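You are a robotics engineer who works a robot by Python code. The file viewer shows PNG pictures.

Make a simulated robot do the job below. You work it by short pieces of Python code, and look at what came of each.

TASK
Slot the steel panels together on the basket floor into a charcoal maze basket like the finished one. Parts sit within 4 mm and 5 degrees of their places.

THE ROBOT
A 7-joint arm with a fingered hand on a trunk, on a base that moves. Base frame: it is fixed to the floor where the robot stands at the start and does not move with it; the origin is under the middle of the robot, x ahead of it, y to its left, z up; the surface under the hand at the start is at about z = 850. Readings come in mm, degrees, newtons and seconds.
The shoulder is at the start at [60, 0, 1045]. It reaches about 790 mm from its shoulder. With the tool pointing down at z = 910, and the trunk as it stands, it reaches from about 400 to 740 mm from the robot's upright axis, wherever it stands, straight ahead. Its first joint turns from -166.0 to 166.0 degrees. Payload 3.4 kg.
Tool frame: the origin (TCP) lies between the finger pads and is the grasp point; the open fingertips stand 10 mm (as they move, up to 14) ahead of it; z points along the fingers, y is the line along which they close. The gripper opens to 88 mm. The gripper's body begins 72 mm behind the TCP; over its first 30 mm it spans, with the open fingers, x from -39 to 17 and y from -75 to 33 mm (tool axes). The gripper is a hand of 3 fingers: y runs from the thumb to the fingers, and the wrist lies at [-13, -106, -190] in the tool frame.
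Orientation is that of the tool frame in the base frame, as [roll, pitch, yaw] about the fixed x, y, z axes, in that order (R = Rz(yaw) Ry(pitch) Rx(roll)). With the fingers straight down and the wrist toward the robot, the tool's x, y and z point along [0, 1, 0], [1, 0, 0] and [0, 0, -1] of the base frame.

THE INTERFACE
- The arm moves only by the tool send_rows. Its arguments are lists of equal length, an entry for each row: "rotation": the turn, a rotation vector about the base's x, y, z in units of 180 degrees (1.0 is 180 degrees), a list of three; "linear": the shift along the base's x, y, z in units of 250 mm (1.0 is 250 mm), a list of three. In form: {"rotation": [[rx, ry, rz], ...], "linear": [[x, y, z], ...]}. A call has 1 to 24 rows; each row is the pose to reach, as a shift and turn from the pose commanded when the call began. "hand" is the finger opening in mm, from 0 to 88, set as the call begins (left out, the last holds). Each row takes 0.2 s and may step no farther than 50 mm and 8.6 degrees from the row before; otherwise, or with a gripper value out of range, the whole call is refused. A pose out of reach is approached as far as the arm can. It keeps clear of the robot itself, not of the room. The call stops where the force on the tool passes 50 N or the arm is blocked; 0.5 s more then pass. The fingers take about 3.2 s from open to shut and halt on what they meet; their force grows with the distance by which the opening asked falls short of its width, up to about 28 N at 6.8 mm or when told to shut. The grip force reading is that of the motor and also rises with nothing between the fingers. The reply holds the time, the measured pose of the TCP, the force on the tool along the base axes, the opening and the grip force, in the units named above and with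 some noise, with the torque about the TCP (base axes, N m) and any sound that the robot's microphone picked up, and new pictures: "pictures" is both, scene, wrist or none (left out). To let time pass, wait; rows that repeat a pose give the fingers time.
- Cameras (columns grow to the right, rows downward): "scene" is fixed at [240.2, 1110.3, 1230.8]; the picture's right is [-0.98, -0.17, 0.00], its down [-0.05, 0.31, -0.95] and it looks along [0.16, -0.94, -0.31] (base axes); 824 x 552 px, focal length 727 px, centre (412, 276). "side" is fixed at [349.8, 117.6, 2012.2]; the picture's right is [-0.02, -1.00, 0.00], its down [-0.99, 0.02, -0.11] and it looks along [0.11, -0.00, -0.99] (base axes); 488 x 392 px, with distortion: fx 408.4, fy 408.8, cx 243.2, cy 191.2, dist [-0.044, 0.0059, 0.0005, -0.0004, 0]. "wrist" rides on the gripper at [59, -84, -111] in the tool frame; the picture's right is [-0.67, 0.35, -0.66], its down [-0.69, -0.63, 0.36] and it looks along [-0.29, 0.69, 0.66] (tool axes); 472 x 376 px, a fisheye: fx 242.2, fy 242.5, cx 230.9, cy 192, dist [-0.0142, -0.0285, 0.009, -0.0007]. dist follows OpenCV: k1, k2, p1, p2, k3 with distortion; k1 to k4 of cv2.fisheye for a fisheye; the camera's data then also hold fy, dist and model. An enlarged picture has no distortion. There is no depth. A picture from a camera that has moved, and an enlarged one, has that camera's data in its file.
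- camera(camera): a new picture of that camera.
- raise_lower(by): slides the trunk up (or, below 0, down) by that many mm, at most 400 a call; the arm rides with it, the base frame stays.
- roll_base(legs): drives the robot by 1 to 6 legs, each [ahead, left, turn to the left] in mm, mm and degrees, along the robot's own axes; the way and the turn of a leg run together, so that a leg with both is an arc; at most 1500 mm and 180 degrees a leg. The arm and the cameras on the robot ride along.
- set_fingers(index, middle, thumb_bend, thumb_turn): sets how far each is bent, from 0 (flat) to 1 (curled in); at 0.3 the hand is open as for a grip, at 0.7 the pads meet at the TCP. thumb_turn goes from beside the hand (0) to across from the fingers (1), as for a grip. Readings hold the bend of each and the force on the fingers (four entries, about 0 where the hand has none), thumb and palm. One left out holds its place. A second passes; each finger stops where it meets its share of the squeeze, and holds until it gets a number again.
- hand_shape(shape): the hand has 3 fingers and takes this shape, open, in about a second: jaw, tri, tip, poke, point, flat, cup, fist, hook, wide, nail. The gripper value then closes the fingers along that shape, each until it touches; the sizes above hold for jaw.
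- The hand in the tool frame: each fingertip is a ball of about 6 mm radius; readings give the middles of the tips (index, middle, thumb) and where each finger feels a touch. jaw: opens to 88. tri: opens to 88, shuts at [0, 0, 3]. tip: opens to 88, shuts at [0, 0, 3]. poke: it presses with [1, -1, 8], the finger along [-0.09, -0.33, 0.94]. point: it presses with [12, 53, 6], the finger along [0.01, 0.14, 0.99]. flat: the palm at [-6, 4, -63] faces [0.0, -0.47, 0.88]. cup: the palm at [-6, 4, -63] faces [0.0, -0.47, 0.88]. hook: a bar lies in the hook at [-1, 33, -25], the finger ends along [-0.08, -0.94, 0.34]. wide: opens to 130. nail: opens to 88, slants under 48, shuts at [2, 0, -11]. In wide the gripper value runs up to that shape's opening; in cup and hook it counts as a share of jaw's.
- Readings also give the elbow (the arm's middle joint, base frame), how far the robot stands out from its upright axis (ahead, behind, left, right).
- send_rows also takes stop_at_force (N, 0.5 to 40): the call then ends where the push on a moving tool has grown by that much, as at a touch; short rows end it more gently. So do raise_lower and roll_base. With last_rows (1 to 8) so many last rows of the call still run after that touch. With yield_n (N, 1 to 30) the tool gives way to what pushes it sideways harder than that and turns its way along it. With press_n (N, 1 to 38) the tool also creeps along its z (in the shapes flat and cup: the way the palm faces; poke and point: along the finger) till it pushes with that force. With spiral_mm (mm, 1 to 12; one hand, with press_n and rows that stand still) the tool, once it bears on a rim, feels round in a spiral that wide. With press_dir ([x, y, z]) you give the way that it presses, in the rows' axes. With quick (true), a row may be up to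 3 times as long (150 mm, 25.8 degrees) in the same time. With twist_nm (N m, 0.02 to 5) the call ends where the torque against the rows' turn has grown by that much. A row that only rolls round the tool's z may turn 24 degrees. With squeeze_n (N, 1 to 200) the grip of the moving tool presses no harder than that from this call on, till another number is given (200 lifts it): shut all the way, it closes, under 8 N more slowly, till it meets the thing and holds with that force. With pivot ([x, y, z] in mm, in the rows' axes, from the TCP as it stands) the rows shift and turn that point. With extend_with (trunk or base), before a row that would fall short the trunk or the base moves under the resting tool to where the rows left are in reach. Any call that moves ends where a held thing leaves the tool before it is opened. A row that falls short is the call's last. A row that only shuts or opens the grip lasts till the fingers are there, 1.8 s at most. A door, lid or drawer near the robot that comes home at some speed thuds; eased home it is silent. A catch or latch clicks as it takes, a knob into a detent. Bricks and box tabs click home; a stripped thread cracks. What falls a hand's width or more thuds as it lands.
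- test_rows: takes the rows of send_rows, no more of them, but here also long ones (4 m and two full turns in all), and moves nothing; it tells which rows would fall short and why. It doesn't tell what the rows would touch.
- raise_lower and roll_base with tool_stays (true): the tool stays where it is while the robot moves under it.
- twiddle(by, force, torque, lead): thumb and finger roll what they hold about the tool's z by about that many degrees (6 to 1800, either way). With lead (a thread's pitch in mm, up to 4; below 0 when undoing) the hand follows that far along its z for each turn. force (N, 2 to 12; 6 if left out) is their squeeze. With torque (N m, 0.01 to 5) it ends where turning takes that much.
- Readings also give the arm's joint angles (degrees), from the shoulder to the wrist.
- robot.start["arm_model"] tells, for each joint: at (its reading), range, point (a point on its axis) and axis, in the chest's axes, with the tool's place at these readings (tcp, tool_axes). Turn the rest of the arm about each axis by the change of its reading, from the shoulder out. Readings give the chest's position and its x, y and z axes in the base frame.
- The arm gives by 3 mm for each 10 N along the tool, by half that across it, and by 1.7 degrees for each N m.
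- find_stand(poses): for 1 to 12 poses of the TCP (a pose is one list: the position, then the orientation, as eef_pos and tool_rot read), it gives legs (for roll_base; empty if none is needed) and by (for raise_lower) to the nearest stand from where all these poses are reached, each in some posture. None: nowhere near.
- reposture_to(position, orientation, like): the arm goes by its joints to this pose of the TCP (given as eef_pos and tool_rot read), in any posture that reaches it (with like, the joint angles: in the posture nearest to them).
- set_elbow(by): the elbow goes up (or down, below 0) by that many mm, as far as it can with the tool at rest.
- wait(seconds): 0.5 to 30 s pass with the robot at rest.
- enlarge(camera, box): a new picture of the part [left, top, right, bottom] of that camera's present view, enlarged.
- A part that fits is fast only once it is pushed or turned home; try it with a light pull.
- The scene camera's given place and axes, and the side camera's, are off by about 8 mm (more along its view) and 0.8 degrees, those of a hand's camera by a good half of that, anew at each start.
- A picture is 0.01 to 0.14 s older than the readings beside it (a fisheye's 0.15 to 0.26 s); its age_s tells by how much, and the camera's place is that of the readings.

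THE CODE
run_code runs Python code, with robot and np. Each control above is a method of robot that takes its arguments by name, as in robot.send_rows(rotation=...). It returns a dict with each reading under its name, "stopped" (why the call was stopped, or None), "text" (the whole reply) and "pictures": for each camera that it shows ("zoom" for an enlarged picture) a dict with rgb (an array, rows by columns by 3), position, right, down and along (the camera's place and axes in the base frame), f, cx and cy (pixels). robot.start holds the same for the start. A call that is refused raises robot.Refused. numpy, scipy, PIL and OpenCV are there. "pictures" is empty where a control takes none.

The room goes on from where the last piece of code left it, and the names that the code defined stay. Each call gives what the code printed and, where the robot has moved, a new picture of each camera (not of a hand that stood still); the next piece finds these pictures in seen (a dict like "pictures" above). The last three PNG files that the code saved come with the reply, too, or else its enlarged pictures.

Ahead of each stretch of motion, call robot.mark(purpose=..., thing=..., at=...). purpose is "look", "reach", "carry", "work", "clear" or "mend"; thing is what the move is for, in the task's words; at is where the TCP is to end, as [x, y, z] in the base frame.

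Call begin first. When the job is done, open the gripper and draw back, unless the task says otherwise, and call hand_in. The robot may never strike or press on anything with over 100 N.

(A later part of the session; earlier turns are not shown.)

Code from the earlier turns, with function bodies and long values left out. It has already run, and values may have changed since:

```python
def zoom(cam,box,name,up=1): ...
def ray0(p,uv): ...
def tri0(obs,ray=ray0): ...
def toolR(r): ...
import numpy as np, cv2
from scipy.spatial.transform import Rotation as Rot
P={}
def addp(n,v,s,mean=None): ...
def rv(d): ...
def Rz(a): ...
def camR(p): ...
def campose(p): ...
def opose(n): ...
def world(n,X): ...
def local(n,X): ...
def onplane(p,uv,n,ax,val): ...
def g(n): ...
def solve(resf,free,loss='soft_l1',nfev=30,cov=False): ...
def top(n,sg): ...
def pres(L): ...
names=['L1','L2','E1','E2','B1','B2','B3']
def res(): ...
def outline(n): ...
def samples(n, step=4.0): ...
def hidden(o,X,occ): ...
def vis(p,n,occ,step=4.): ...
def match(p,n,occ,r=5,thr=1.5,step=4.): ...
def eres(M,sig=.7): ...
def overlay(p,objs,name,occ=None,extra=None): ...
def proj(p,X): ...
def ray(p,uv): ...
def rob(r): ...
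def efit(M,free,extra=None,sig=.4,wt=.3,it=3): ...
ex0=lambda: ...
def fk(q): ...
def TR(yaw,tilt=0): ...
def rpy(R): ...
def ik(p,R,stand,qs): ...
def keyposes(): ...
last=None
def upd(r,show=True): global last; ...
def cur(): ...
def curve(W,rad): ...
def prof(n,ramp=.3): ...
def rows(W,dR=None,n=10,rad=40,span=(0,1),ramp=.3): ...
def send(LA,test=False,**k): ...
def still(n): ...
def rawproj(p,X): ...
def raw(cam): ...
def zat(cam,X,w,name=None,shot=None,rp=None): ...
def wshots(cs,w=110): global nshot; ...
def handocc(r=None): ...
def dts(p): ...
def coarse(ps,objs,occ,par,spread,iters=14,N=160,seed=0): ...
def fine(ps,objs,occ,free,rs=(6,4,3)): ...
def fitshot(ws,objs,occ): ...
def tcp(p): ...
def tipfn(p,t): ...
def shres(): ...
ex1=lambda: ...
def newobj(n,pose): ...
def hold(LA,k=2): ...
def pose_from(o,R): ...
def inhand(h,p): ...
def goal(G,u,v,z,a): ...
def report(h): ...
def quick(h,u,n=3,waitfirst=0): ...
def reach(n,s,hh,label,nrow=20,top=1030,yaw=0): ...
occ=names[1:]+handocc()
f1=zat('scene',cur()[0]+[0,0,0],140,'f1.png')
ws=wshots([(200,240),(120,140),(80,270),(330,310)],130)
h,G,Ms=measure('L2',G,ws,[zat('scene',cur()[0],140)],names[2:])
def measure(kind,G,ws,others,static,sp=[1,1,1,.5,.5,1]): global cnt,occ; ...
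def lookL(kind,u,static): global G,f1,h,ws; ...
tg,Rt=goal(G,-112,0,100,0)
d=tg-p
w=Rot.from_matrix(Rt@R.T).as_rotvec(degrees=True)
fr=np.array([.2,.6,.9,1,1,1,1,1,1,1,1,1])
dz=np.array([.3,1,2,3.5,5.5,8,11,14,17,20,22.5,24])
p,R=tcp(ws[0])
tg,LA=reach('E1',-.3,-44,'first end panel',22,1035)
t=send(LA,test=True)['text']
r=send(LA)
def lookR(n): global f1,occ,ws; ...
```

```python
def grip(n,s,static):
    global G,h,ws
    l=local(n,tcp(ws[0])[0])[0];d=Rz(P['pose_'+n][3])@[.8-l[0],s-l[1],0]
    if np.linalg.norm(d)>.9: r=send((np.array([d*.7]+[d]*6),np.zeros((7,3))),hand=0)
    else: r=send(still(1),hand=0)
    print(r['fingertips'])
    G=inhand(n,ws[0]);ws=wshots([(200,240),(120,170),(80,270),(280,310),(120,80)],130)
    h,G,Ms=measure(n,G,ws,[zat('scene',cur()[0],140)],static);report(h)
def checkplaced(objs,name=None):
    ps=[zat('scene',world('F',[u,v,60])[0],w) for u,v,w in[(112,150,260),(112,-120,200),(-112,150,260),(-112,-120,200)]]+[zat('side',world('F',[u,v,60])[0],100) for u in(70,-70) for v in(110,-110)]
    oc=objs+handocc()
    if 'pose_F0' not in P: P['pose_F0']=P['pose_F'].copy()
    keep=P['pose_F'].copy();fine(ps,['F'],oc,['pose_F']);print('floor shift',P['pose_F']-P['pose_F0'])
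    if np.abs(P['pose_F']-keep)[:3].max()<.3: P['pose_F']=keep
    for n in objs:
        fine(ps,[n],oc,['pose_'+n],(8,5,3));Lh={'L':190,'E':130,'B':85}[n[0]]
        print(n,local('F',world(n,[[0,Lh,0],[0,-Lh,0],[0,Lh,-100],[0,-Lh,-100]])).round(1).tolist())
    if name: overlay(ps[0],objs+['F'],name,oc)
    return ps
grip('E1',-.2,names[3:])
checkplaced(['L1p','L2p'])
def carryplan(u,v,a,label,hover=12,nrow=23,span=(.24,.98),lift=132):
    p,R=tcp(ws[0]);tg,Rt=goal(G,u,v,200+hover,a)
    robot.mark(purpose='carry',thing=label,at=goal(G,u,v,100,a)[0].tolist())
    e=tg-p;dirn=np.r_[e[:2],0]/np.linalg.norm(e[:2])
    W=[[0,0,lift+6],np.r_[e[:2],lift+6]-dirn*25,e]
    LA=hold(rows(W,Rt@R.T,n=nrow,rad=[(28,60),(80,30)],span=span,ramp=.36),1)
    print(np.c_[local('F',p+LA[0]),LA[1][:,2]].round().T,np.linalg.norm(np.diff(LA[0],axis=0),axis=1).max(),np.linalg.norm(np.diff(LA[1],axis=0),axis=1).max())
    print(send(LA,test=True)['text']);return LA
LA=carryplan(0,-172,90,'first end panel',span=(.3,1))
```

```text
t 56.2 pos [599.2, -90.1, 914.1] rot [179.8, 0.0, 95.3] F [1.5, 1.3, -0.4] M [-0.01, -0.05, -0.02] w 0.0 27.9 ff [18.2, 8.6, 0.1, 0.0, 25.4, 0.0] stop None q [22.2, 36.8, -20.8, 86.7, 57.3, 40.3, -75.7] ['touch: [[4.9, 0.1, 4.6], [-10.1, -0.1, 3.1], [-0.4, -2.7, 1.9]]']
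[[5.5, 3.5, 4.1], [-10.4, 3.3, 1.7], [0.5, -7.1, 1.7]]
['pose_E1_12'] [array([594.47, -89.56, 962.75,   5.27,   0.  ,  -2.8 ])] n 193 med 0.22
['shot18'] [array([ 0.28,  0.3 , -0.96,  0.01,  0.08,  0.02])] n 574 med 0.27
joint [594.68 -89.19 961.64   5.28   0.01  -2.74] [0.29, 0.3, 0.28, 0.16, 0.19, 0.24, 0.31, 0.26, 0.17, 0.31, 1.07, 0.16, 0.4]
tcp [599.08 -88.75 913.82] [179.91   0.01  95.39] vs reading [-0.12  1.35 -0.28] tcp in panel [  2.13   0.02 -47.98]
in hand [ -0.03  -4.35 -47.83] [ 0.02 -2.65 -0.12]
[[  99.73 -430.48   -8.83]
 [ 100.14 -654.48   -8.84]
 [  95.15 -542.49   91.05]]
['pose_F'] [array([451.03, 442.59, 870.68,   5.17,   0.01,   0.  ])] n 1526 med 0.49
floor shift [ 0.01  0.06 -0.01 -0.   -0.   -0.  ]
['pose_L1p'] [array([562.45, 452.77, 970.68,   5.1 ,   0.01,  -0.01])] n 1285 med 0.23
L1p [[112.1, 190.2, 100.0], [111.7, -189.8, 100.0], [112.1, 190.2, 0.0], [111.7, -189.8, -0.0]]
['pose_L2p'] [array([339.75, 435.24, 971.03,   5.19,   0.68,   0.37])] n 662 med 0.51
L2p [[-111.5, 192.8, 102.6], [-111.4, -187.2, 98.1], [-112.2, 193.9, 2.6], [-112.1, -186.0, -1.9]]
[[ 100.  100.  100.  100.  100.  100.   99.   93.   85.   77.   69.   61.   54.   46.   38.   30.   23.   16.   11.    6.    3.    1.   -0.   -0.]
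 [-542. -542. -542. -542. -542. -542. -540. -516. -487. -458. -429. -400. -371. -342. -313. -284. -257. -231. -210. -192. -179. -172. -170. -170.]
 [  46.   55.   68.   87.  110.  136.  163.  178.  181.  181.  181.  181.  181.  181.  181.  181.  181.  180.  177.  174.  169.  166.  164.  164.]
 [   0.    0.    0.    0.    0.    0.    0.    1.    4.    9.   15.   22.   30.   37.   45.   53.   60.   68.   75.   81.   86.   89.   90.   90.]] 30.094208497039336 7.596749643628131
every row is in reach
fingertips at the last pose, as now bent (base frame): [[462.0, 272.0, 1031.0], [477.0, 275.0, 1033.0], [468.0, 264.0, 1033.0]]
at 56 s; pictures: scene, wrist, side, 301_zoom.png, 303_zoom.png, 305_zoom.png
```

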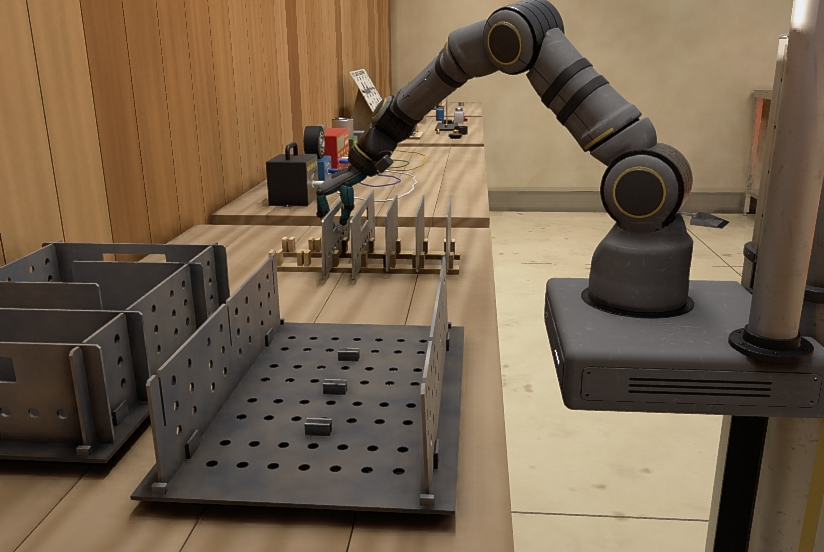

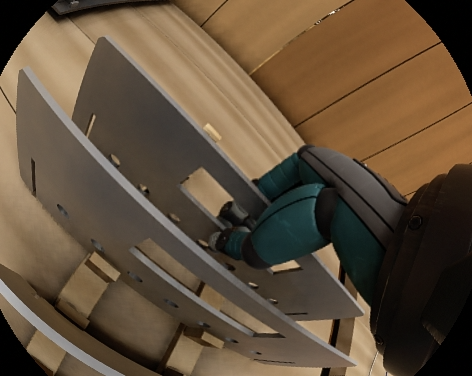

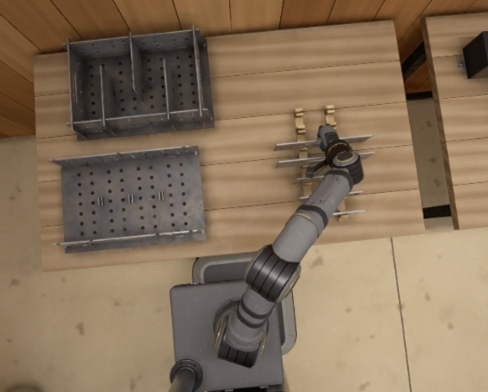

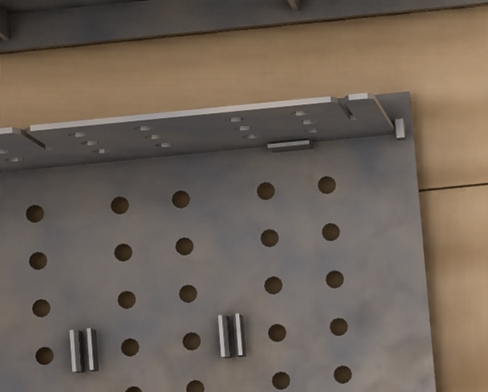

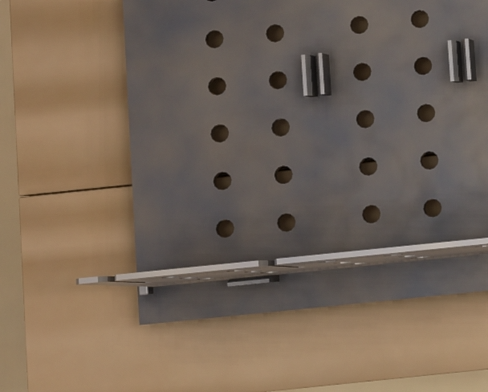

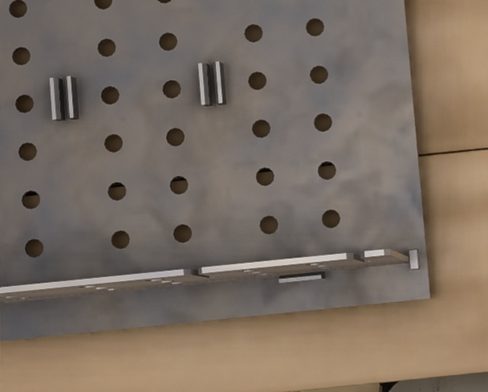

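```python
def setL(n,u,lean):
    RF=Rz(P['pose_F'][3]);Rp=RF@rv([0,lean,0]);newobj(n,pose_from(world('F',[u,0,6])[0]+Rp@[0,0,94],Rp))
def fitL(n,u,ps,oc):
    best=None
    for lean in np.arange(-4,4.01,.25):
        setL(n,u,lean);M=[m for m in (match(p,n,oc,3) for p in ps) if m]
        sc=np.exp(-eres(M,1)**2/4).sum() if M else 0
        if best is None or sc>best[0]: best=(sc,lean)
    setL(n,u,best[1]);fine(ps,[n],oc,['pose_'+n],(4,3))
    print(n,best,local('F',world(n,[[0,172,0],[0,-172,0],[0,172,-100],[0,-172,-100]])).round(1).tolist())
def checkplaced(objs,name=None,held=[]):
    ps=[zat('scene',world('F',[u,v,60])[0],w) for u,v,w in[(112,150,260),(112,-120,200),(-112,150,260),(-112,-120,200)]]+[zat('side',world('F',[u,v,60])[0],100) for u in(70,-70) for v in(110,-110)]
    oc=objs+held+handocc()
    keep=P['pose_F'].copy();fine(ps,['F'],oc,['pose_F']);print('floor shift',P['pose_F']-P['pose_F0'])
    if np.abs(P['pose_F']-keep)[:3].max()<.3: P['pose_F']=keep
    for n in objs:
        if n[0]=='L': fitL(n,112 if n[1]=='1' else -112,ps,oc);continue
        fine(ps,[n],oc,['pose_'+n],(6,4,3));Lh={'E':130,'B':85}[n[0]]
        print(n,local('F',world(n,[[0,Lh,0],[0,-Lh,0],[0,Lh,-100],[0,-Lh,-100]])).round(1).tolist())
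    if name: overlay(ps[2],objs+['F'],name,oc)
    return ps
ps=checkplaced(['L1p','L2p'],'o1.png')
```

```text
['pose_F'] [array([451.03, 442.59, 870.68,   5.17,   0.01,   0.  ])] n 1525 med 0.49
floor shift [ 0.01  0.06 -0.01 -0.   -0.   -0.  ]
['pose_L1p'] [array([562.45, 452.77, 970.68,   5.1 ,   0.01,  -0.01])] n 1281 med 0.23
L1p (np.float64(1105.3213581266727), np.float64(0.0)) [[112.1, 172.2, 100.0], [111.7, -171.8, 100.0], [112.1, 172.2, -0.0], [111.7, -171.8, -0.0]]
['pose_L2p'] [array([343.21, 432.47, 971.  ,   5.16,  -0.01,   2.22])] n 749 med 0.22
L2p (np.float64(677.9057182663976), np.float64(2.25)) [[-108.2, 171.7, 100.2], [-108.3, -172.3, 100.4], [-112.1, 171.7, 0.3], [-112.2, -172.3, 0.5]]
at 56 s; pictures: o1.png
```

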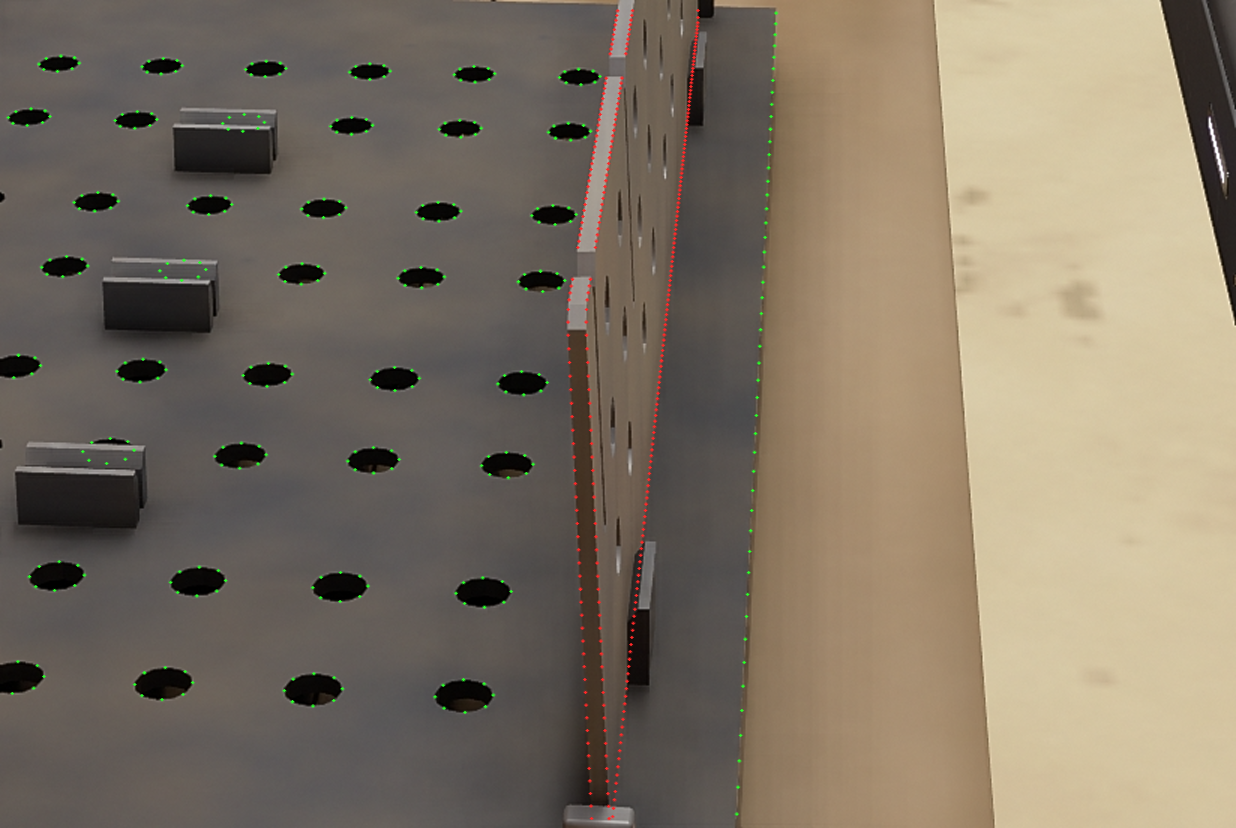

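```python
LA=carryplan(1,-172,90,'first end panel',span=(.3,1))
r=send(LA);upd(robot.wait(seconds=.5));print(last['fingertips'])
def lookX(kind,u,v,static,z=150):
    global f1,ws,h,G
    us=[112,-112] if kind[0]=='E' else [u+50,u-50]
    fs=[zat('scene',world('F',[a*.85,v,z])[0],200 if v<0 else 270) for a in us]+[zat('side',world('F',[a*.7,v,z])[0],90) for a in us]
    ws=wshots([(200,240),(110,90),(60,170),(110,280),(290,310)],130)
    h,G,Ms=measure(kind,G,ws,fs,static,[1.5,1.5,1,1.2,1,1.5]);report(h)
    overlay(fs[0],[h]+static,'f1.png',occ);overlay(fs[1],[h]+static,'f2.png',occ)
PL=['F','L1p','L2p']
lookX('E1',0,-172,PL)
```

```text
[[ 100.  100.  100.  100.  100.  100.   99.   93.   85.   77.   70.   62.   54.   46.   39.   31.   24.   17.   12.    7.    4.    2.    1.    1.]
 [-542. -542. -542. -542. -542. -542. -540. -516. -487. -458. -429. -400. -371. -342. -313. -284. -257. -231. -210. -192. -179. -172. -170. -170.]
 [  46.   55.   68.   87.  109.  135.  163.  178.  181.  181.  181.  181.  181.  181.  181.  181.  181.  180.  177.  174.  169.  166.  164.  164.]
 [   0.    0.    0.    0.    0.    0.    0.    1.    4.    9.   15.   22.   30.   37.   45.   53.   60.   68.   75.   81.   86.   89.   90.   90.]] 30.07908671688845 7.596749643628131
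every row is in reach
fingertips at the last pose, as now bent (base frame): [[463.0, 272.0, 1031.0], [478.0, 275.0, 1033.0], [469.0, 264.0, 1033.0]]
t 61.8 pos [469.9, 269.6, 1034.0] rot [-177.6, 0.2, -174.8] F [0.2, 0.0, -5.3] M [0.06, -0.02, 0.0] w 0.0 28.0 ff [18.2, 8.6, 0.0, 0.1, 26.0, 0.1] stop None q [-4.2, 10.3, -4.0, 98.3, 36.8, 74.8, -100.9] ['touch: [[5.1, -1.0, 2.6], [-10.4, 0.1, 3.4], [0.3, -2.9, 2.6]]']
t 62.3 pos [469.9, 269.6, 1034.0] rot [-177.6, 0.2, -174.8] F [-0.7, 0.0, -5.4] M [0.01, 0.02, 0.02] w 0.0 28.0 ff [18.1, 8.7, 0.0, 0.0, 25.9, 0.0] stop None q [-4.2, 10.3, -4.0, 98.3, 36.8, 74.8, -100.8] ['touch: [[4.4, -1.2, 3.4], [-9.8, -0.5, 2.8], [-0.3, -3.4, 2.0]]']
[[4.9, 2.4, 2.8], [-9.0, 3.2, 2.4], [0.5, -7.1, 1.7]]
['pose_E1_13'] [array([ 469.68,  274.5 , 1080.61,   97.16,    1.3 ,    8.55])] n 350 med 0.14
['shot19'] [array([-0.53,  2.23,  1.02, -0.22, -0.12,  0.06])] n 272 med 0.22
joint [ 469.43  276.23 1081.26   97.28    1.24    8.69] [0.12, 0.24, 0.14, 0.06, 0.13, 0.16, 0.21, 0.26, 0.36, 0.32, 0.53, 0.19, 0.29, 0.21, 0.21, 0.16, 0.22]
tcp [ 469.07  271.15 1034.5 ] [-177.55    0.12 -174.72] vs reading [-0.83  1.55  0.5 ] tcp in panel [  2.14  -0.01 -46.99]
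in hand [ -0.93   3.02 -46.93] [1.17 6.26 2.03]
[[-110.16 -186.37  114.19]
 [ 113.65 -178.51  109.36]
 [   3.35 -167.25  210.6 ]]
at 62 s; pictures: scene, wrist, side, f1.png, f2.png
```

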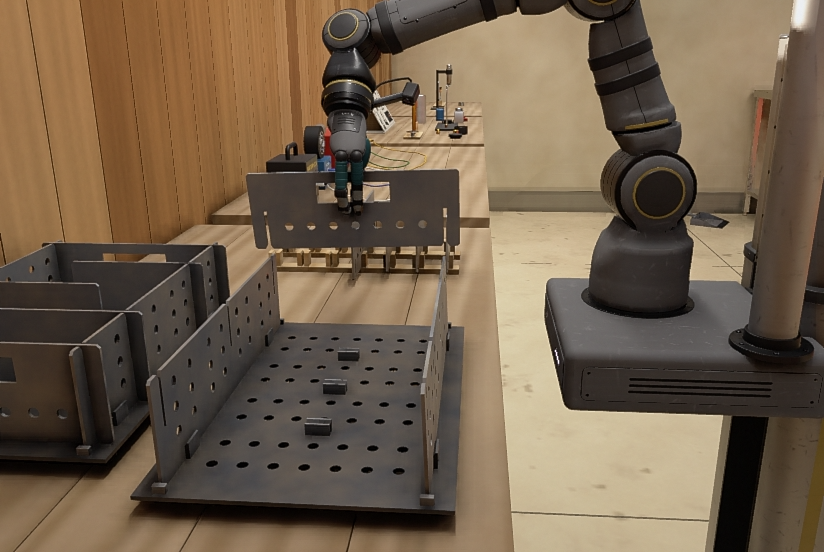

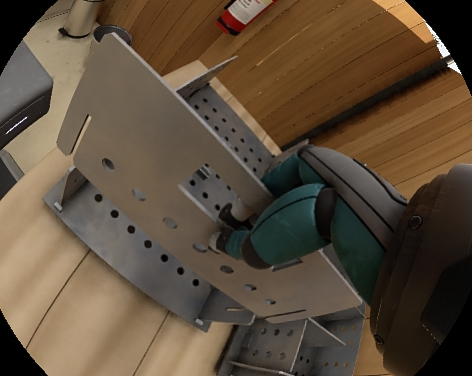

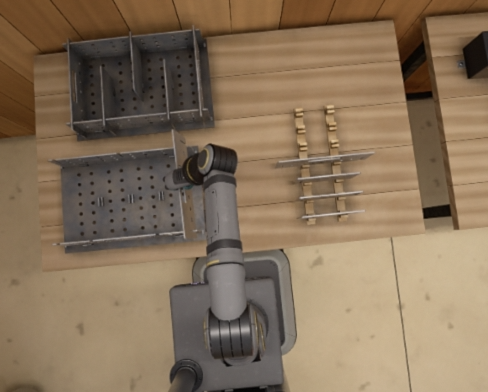

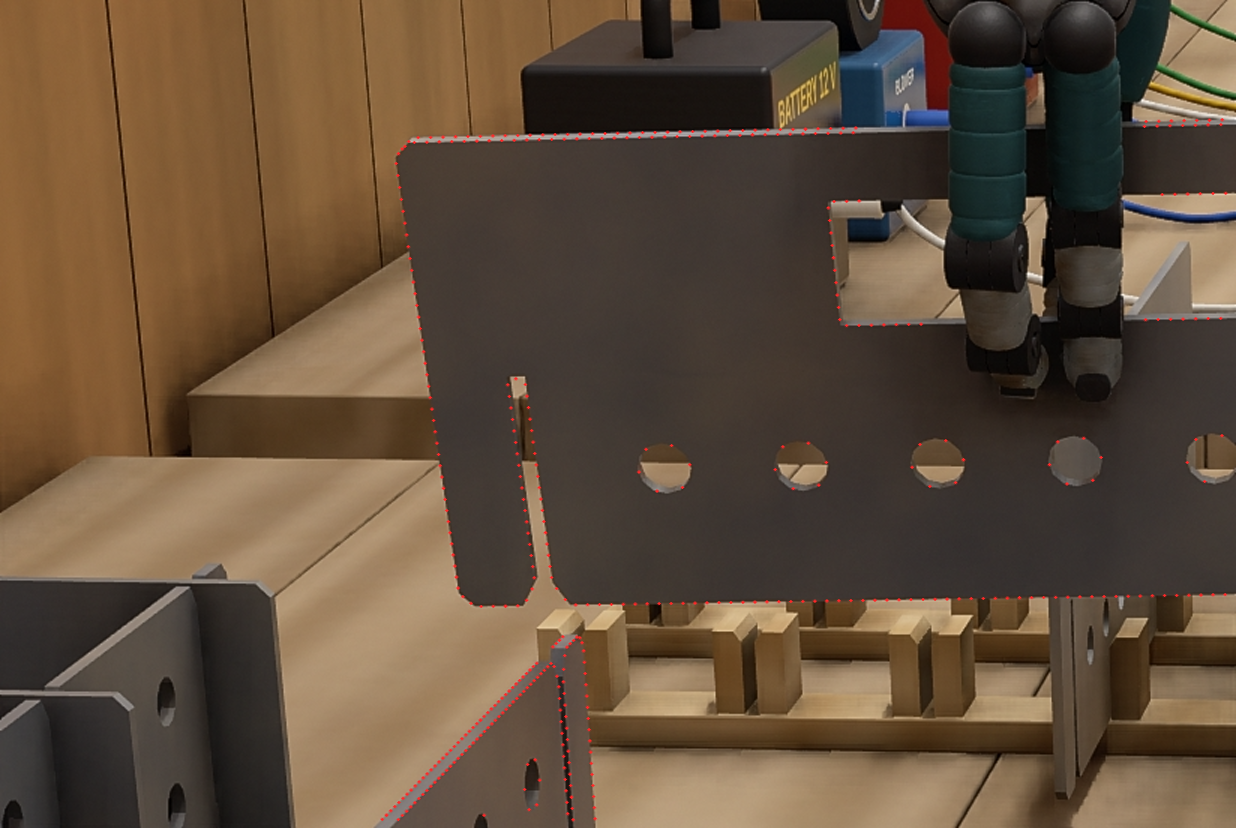

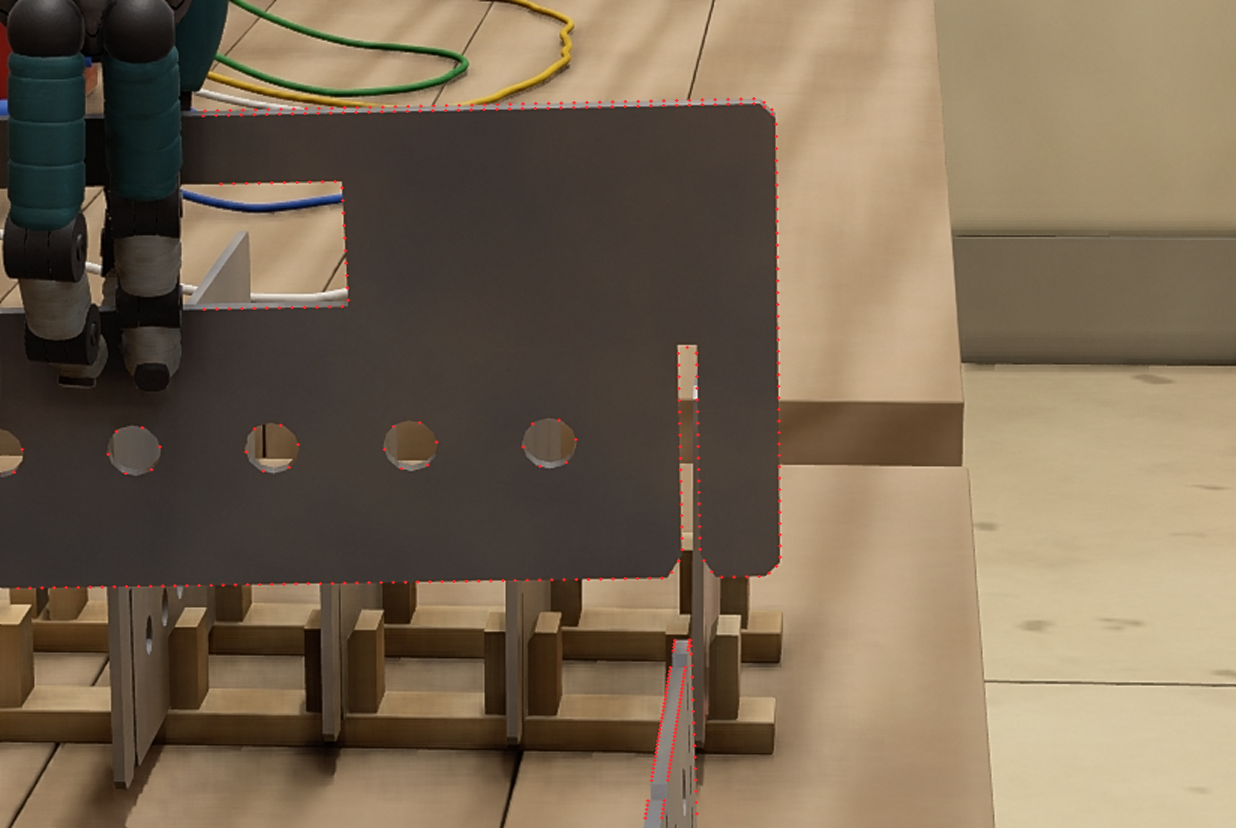

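```python
def adjust(u,v,z,a,n=8,k=2,**kw):
    p,R=tcp(ws[0]);tg,Rt=goal(G,u,v,z,a)
    print('move',tg-p,Rot.from_matrix(Rt@R.T).as_rotvec(degrees=True))
    r=send(hold(rows([tg-p],Rt@R.T,n=n,ramp=.5),k),**kw);print(r['fingertips'])
adjust(1,-172,204,90,9)
lookX('E1',0,-172,PL)
```

```text
move [-1.72  2.26 -6.83] [ 8.77 -0.29 -2.1 ]
t 64.5 pos [465.7, 273.4, 1027.7] rot [174.0, 1.1, -176.6] F [-0.3, -0.6, -4.3] M [-0.03, 0.0, 0.02] w 0.0 27.8 ff [18.0, 8.4, 0.0, 0.1, 26.5, 0.1] stop None q [-1.1, 9.6, -4.5, 103.5, 46.2, 73.8, -108.4] ['touch: [[4.7, -0.8, 2.5], [-9.6, 0.6, 1.6], [0.0, -3.8, 1.5]]']
[[4.9, 2.4, 2.8], [-9.0, 3.2, 2.4], [0.5, -7.1, 1.7]]
['pose_E1_14'] [array([ 465.95,  272.43, 1074.4 ,   95.63,   -0.03,    0.45])] n 346 med 0.15
['shot20'] [array([-0.04,  1.3 ,  0.24, -0.15, -0.15,  0.03])] n 390 med 0.25
joint [ 466.34  273.3  1074.47   95.71   -0.01    0.46] [0.29, 0.35, 0.31, 0.22, 0.29, 0.86, 0.8, 0.26, 0.34, 0.36, 0.8, 0.24, 0.21, 0.23, 0.23, 0.31]
tcp [ 466.13  275.13 1027.52] [ 173.98    1.16 -176.6 ] vs reading [ 0.43  1.73 -0.18] tcp in panel [  2.22   0.03 -46.94]
in hand [ -1.04   3.09 -46.88] [1.26 6.46 2.25]
[[-111.97 -171.76  103.8 ]
 [ 112.02 -169.66  103.84]
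 [   0.   -169.88  203.82]]
at 65 s; pictures: scene, wrist, side, f1.png, f2.png
```

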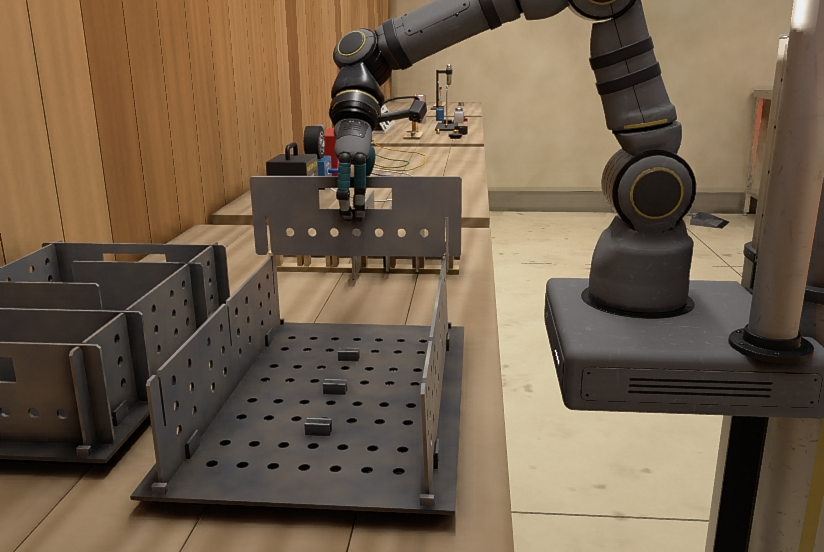

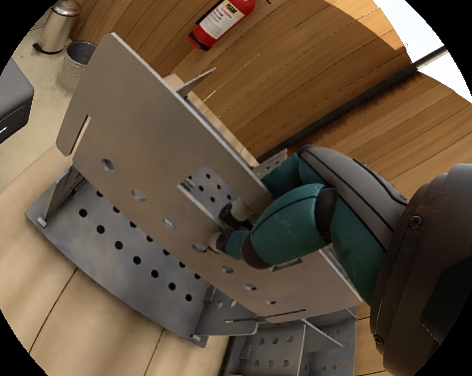

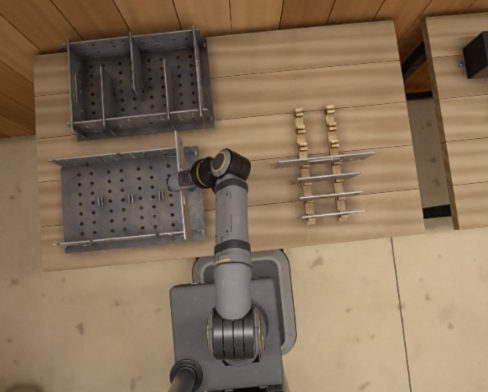

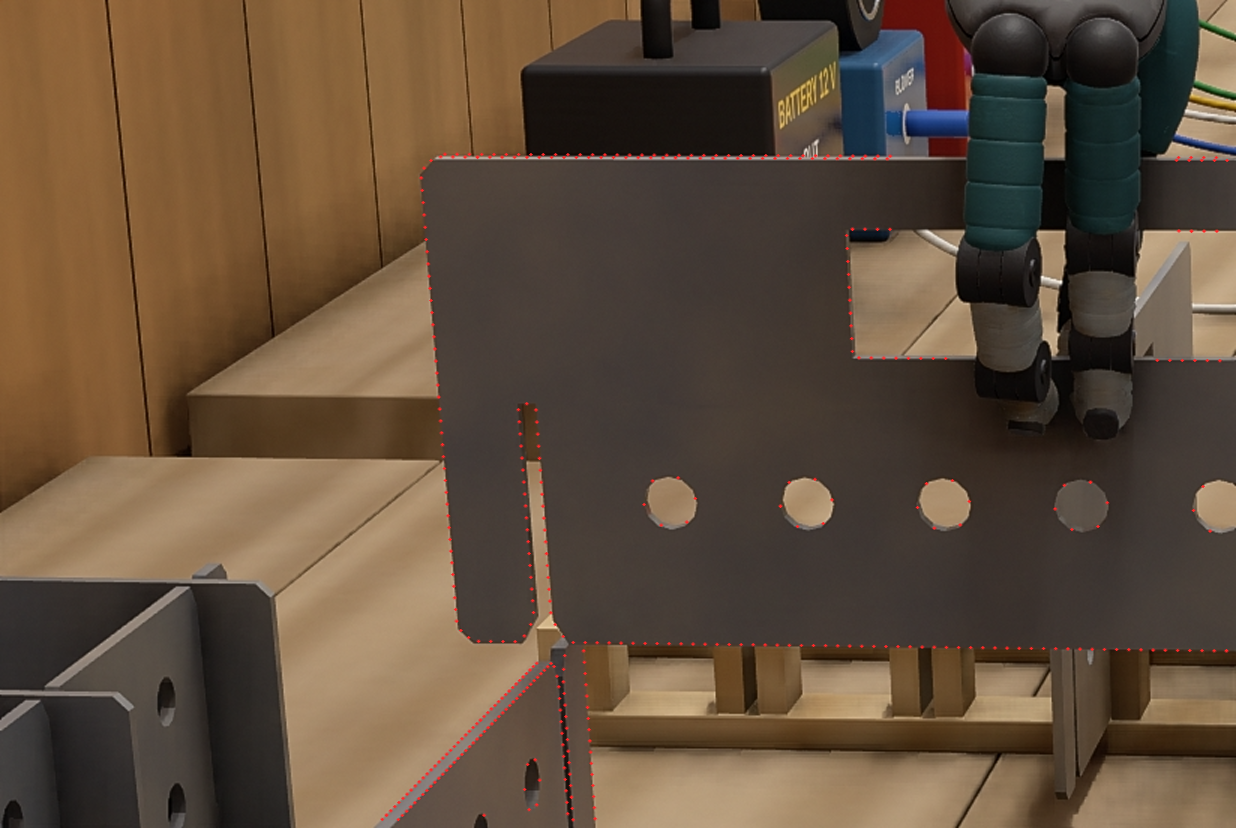

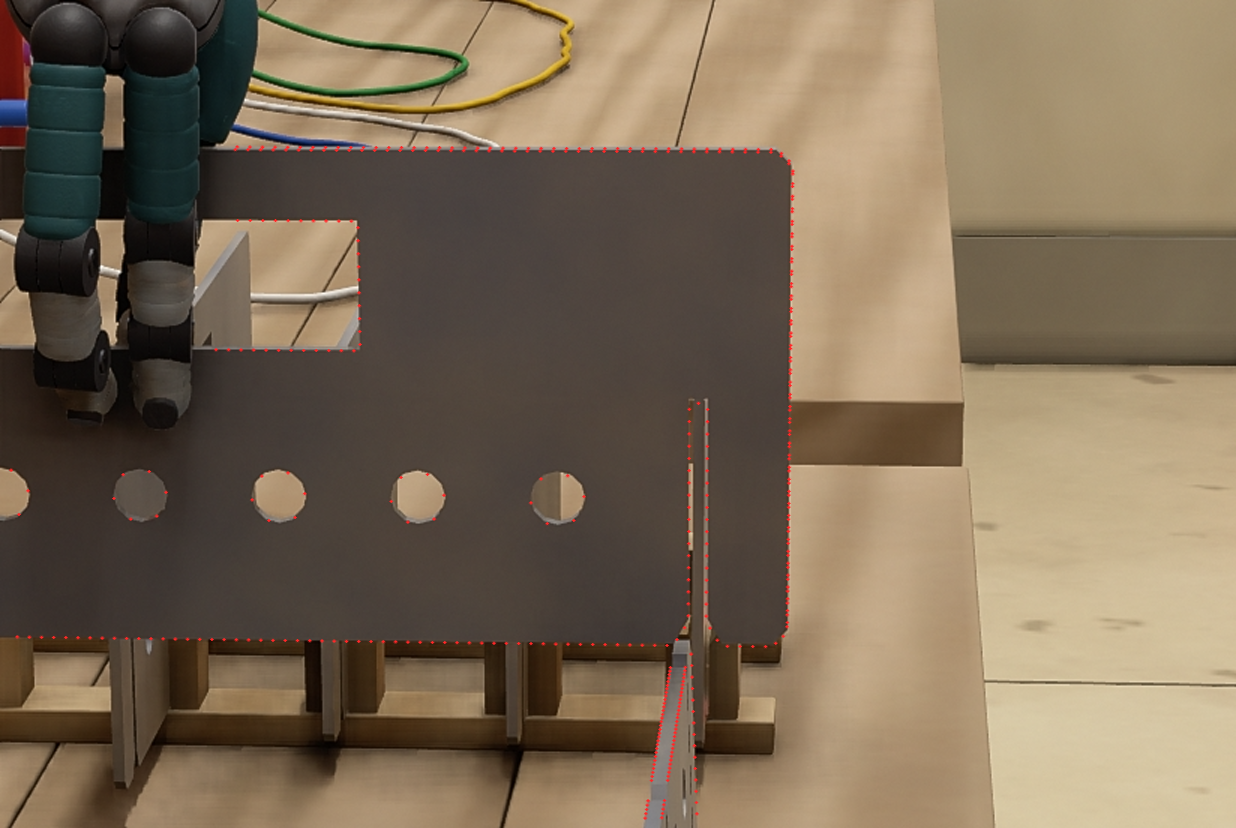

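```python
def insert(u,v,a,bias=0,force=10,extra=2.):
    p,R=tcp(ws[0]);tg,Rt=goal(G,u,v,100,a)
    d=tg-p;w=Rot.from_matrix(Rt@R.T).as_rotvec(degrees=True);print('move',d,w)
    D=-d[2]+extra
    dz=np.r_[.4,1.3,3,5.5,np.linspace(9,D-5,18),D-2,D];fr=np.r_[.25,.65,.92,np.ones(21)]
    b=np.interp(dz,[0,3,60,90],[0,bias,bias,0])
    L=np.c_[fr*d[0],fr*d[1],-dz]+b[:,None]*Rz(P['pose_F'][3])[:,0]
    r=send((L,fr[:,None]*w),stop_at_force=force);print(r['fingertips'])
insert(0,-172,90,bias=.9)
lookX('E1',0,-172,PL,z=70)
```

```text
move [   0.16   -1.71 -103.8 ] [ 0.46  0.05 -0.54]
t 68.4 pos [466.1, 270.6, 973.4] rot [173.4, 1.1, -177.0] F [-4.6, -0.4, -1.1] M [0.0, -0.02, 0.01] w 0.0 27.6 ff [18.5, 9.8, 0.0, 0.1, 28.3, 0.0] stop stopped in row 16: the force on the tool changed by as much as was asked; the commanded pose now lies on the row's line, as far along as the tool got q [0.0, 14.0, -4.0, 108.6, 49.3, 67.8, -116.0] ['touch: [[5.7, -0.5, 3.4], [-8.6, -0.1, 2.3], [0.7, -3.1, 2.1]]']
[[4.9, 2.4, 2.8], [-9.0, 3.2, 2.4], [1.1, -6.9, 2.2]]
['pose_E1_15'] [array([ 463.77,  268.79, 1020.87,   94.63,   -1.85,    0.08])] n 264 med 0.14
['shot21'] [array([ 6.01,  2.53,  2.99, -0.5 ,  1.1 ,  0.61])] n 247 med 0.42
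joint [ 466.44  270.62 1021.49   94.93   -1.3     0.12] [0.46, 0.49, 0.56, 0.36, 0.54, 1.31, 1.31, 0.84, 0.49, 1.17, 1.25, 2.57, 0.51, 2.36, 0.63, 0.62, 0.66]
tcp [468.22 273.08 973.92] [ 173.57    0.26 -176.71] vs reading [2.12 2.48 0.52] tcp in panel [  2.4  -0.9 -47.6]
in hand [  1.71   2.98 -47.54] [-0.96  6.52  1.69]
[[-109.83 -172.34   48.32]
 [ 114.11 -173.28   53.41]
 [  -0.14 -172.58  150.84]]
at 68 s; pictures: scene, wrist, side, f1.png, f2.png
```

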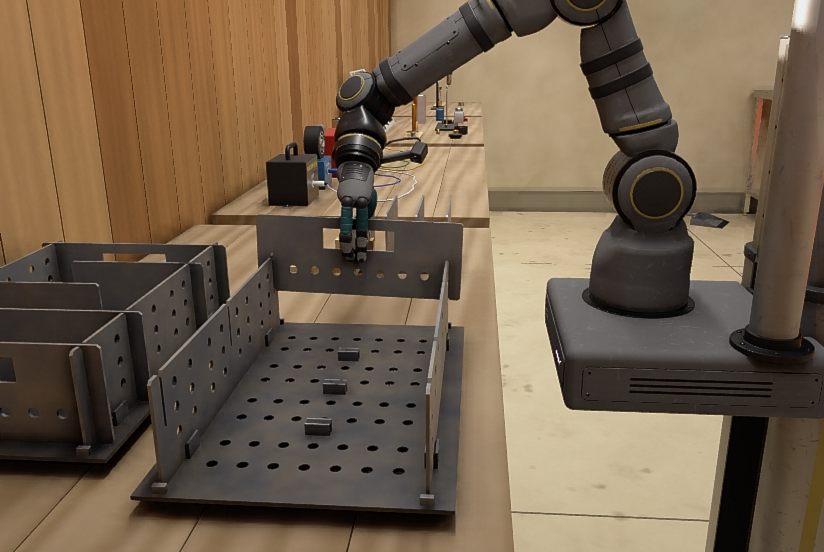

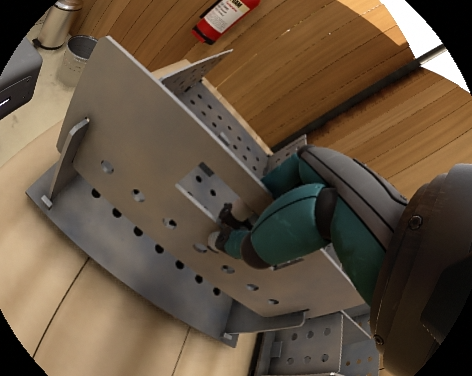

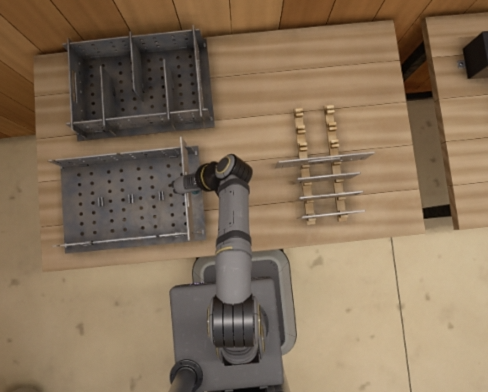

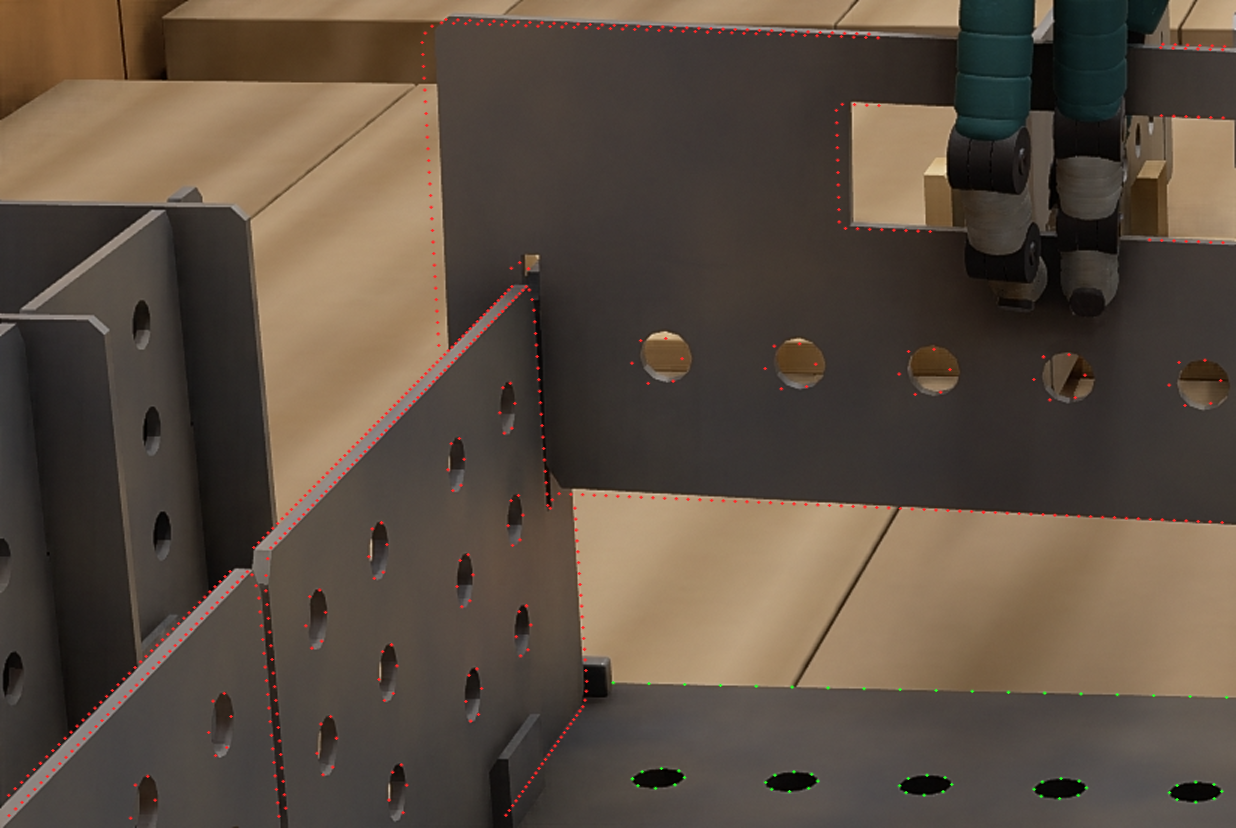

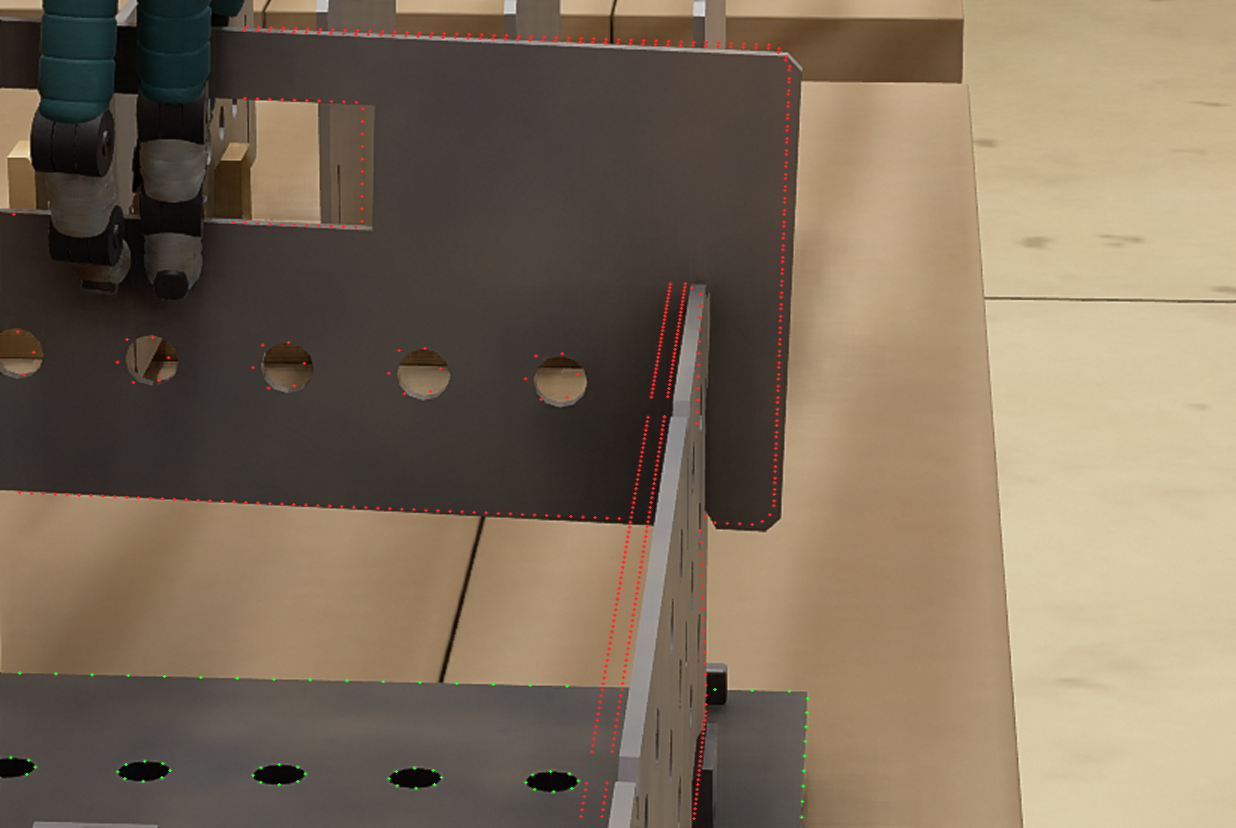

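```python
def lookX(kind,u,v,static,z=150,refit=True):
    global f1,ws,h,G
    us=[112,-112] if kind[0]=='E' else [u+50,u-50]
    fs=[zat('scene',world('F',[a*.85,v,z])[0],200 if v<0 else 270) for a in us]+[zat('side',world('F',[a*.7,v,z])[0],90) for a in us]
    ws=wshots([(200,240),(110,90),(60,170),(110,280),(290,310)],130)
    if refit:
        o,R=tcp(ws[0]);k=newobj(kind+'_t',pose_from(o+R@G[0],R@G[1]))
        checkplaced([s for s in static if s!='F'],held=[k])
    h,G,Ms=measure(kind,G,ws,fs,static,[1.5,1.5,1,1.2,1,1.5]);report(h)
    overlay(fs[0],[h]+static,'f1.png',occ);overlay(fs[1],[h]+static,'f2.png',occ)
lookX('E1',0,-172,PL,z=70)
overlay(ws[4],[h]+PL,'o1.png',occ)
```

```text
['pose_F'] [array([451.04, 442.58, 870.67,   5.17,   0.01,   0.  ])] n 1427 med 0.49
floor shift [ 0.02  0.04 -0.01 -0.   -0.   -0.  ]
['pose_L1p'] [array([561.9 , 452.72, 970.69,   5.22,   0.01,  -0.47])] n 1211 med 0.24
L1p (np.float64(1043.8423482421117), np.float64(-0.5)) [[111.2, 172.2, 100.0], [111.5, -171.8, 100.0], [112.0, 172.2, 0.0], [112.3, -171.8, -0.0]]
['pose_L2p'] [array([339.08, 432.19, 971.02,   5.16,  -0.05,  -0.22])] n 688 med 0.26
L2p (np.float64(641.2950873499608), np.float64(-0.25)) [[-112.4, 171.8, 100.2], [-112.5, -172.2, 100.5], [-112.0, 171.7, 0.2], [-112.1, -172.3, 0.5]]
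['pose_E1_16'] [array([ 463.78,  268.79, 1020.87,   94.63,   -1.85,    0.08])] n 259 med 0.14
['shot22'] [array([-2.07,  0.45, -1.05,  0.32, -0.55,  0.02])] n 255 med 0.42
joint [ 463.7   270.28 1021.4    94.79   -1.92    0.1 ] [0.2, 0.24, 0.15, 0.25, 0.13, 0.27, 0.29, 0.32, 0.53, 0.62, 1.21, 0.67, 6.22, 0.12, 2.89, 0.08, 0.21, 0.24]
tcp [465.84 272.58 974.12] [ 173.48    1.05 -177.01] vs reading [-0.26  1.98  0.72] tcp in panel [  2.2   -0.74 -47.33]
in hand [  1.39   3.2  -47.26] [-0.76  6.57  1.85]
[[-111.48 -172.14   47.05]
 [ 112.39 -173.62   54.55]
 [  -2.9  -172.67  150.74]]
at 68 s; pictures: f1.png, f2.png, o1.png
```

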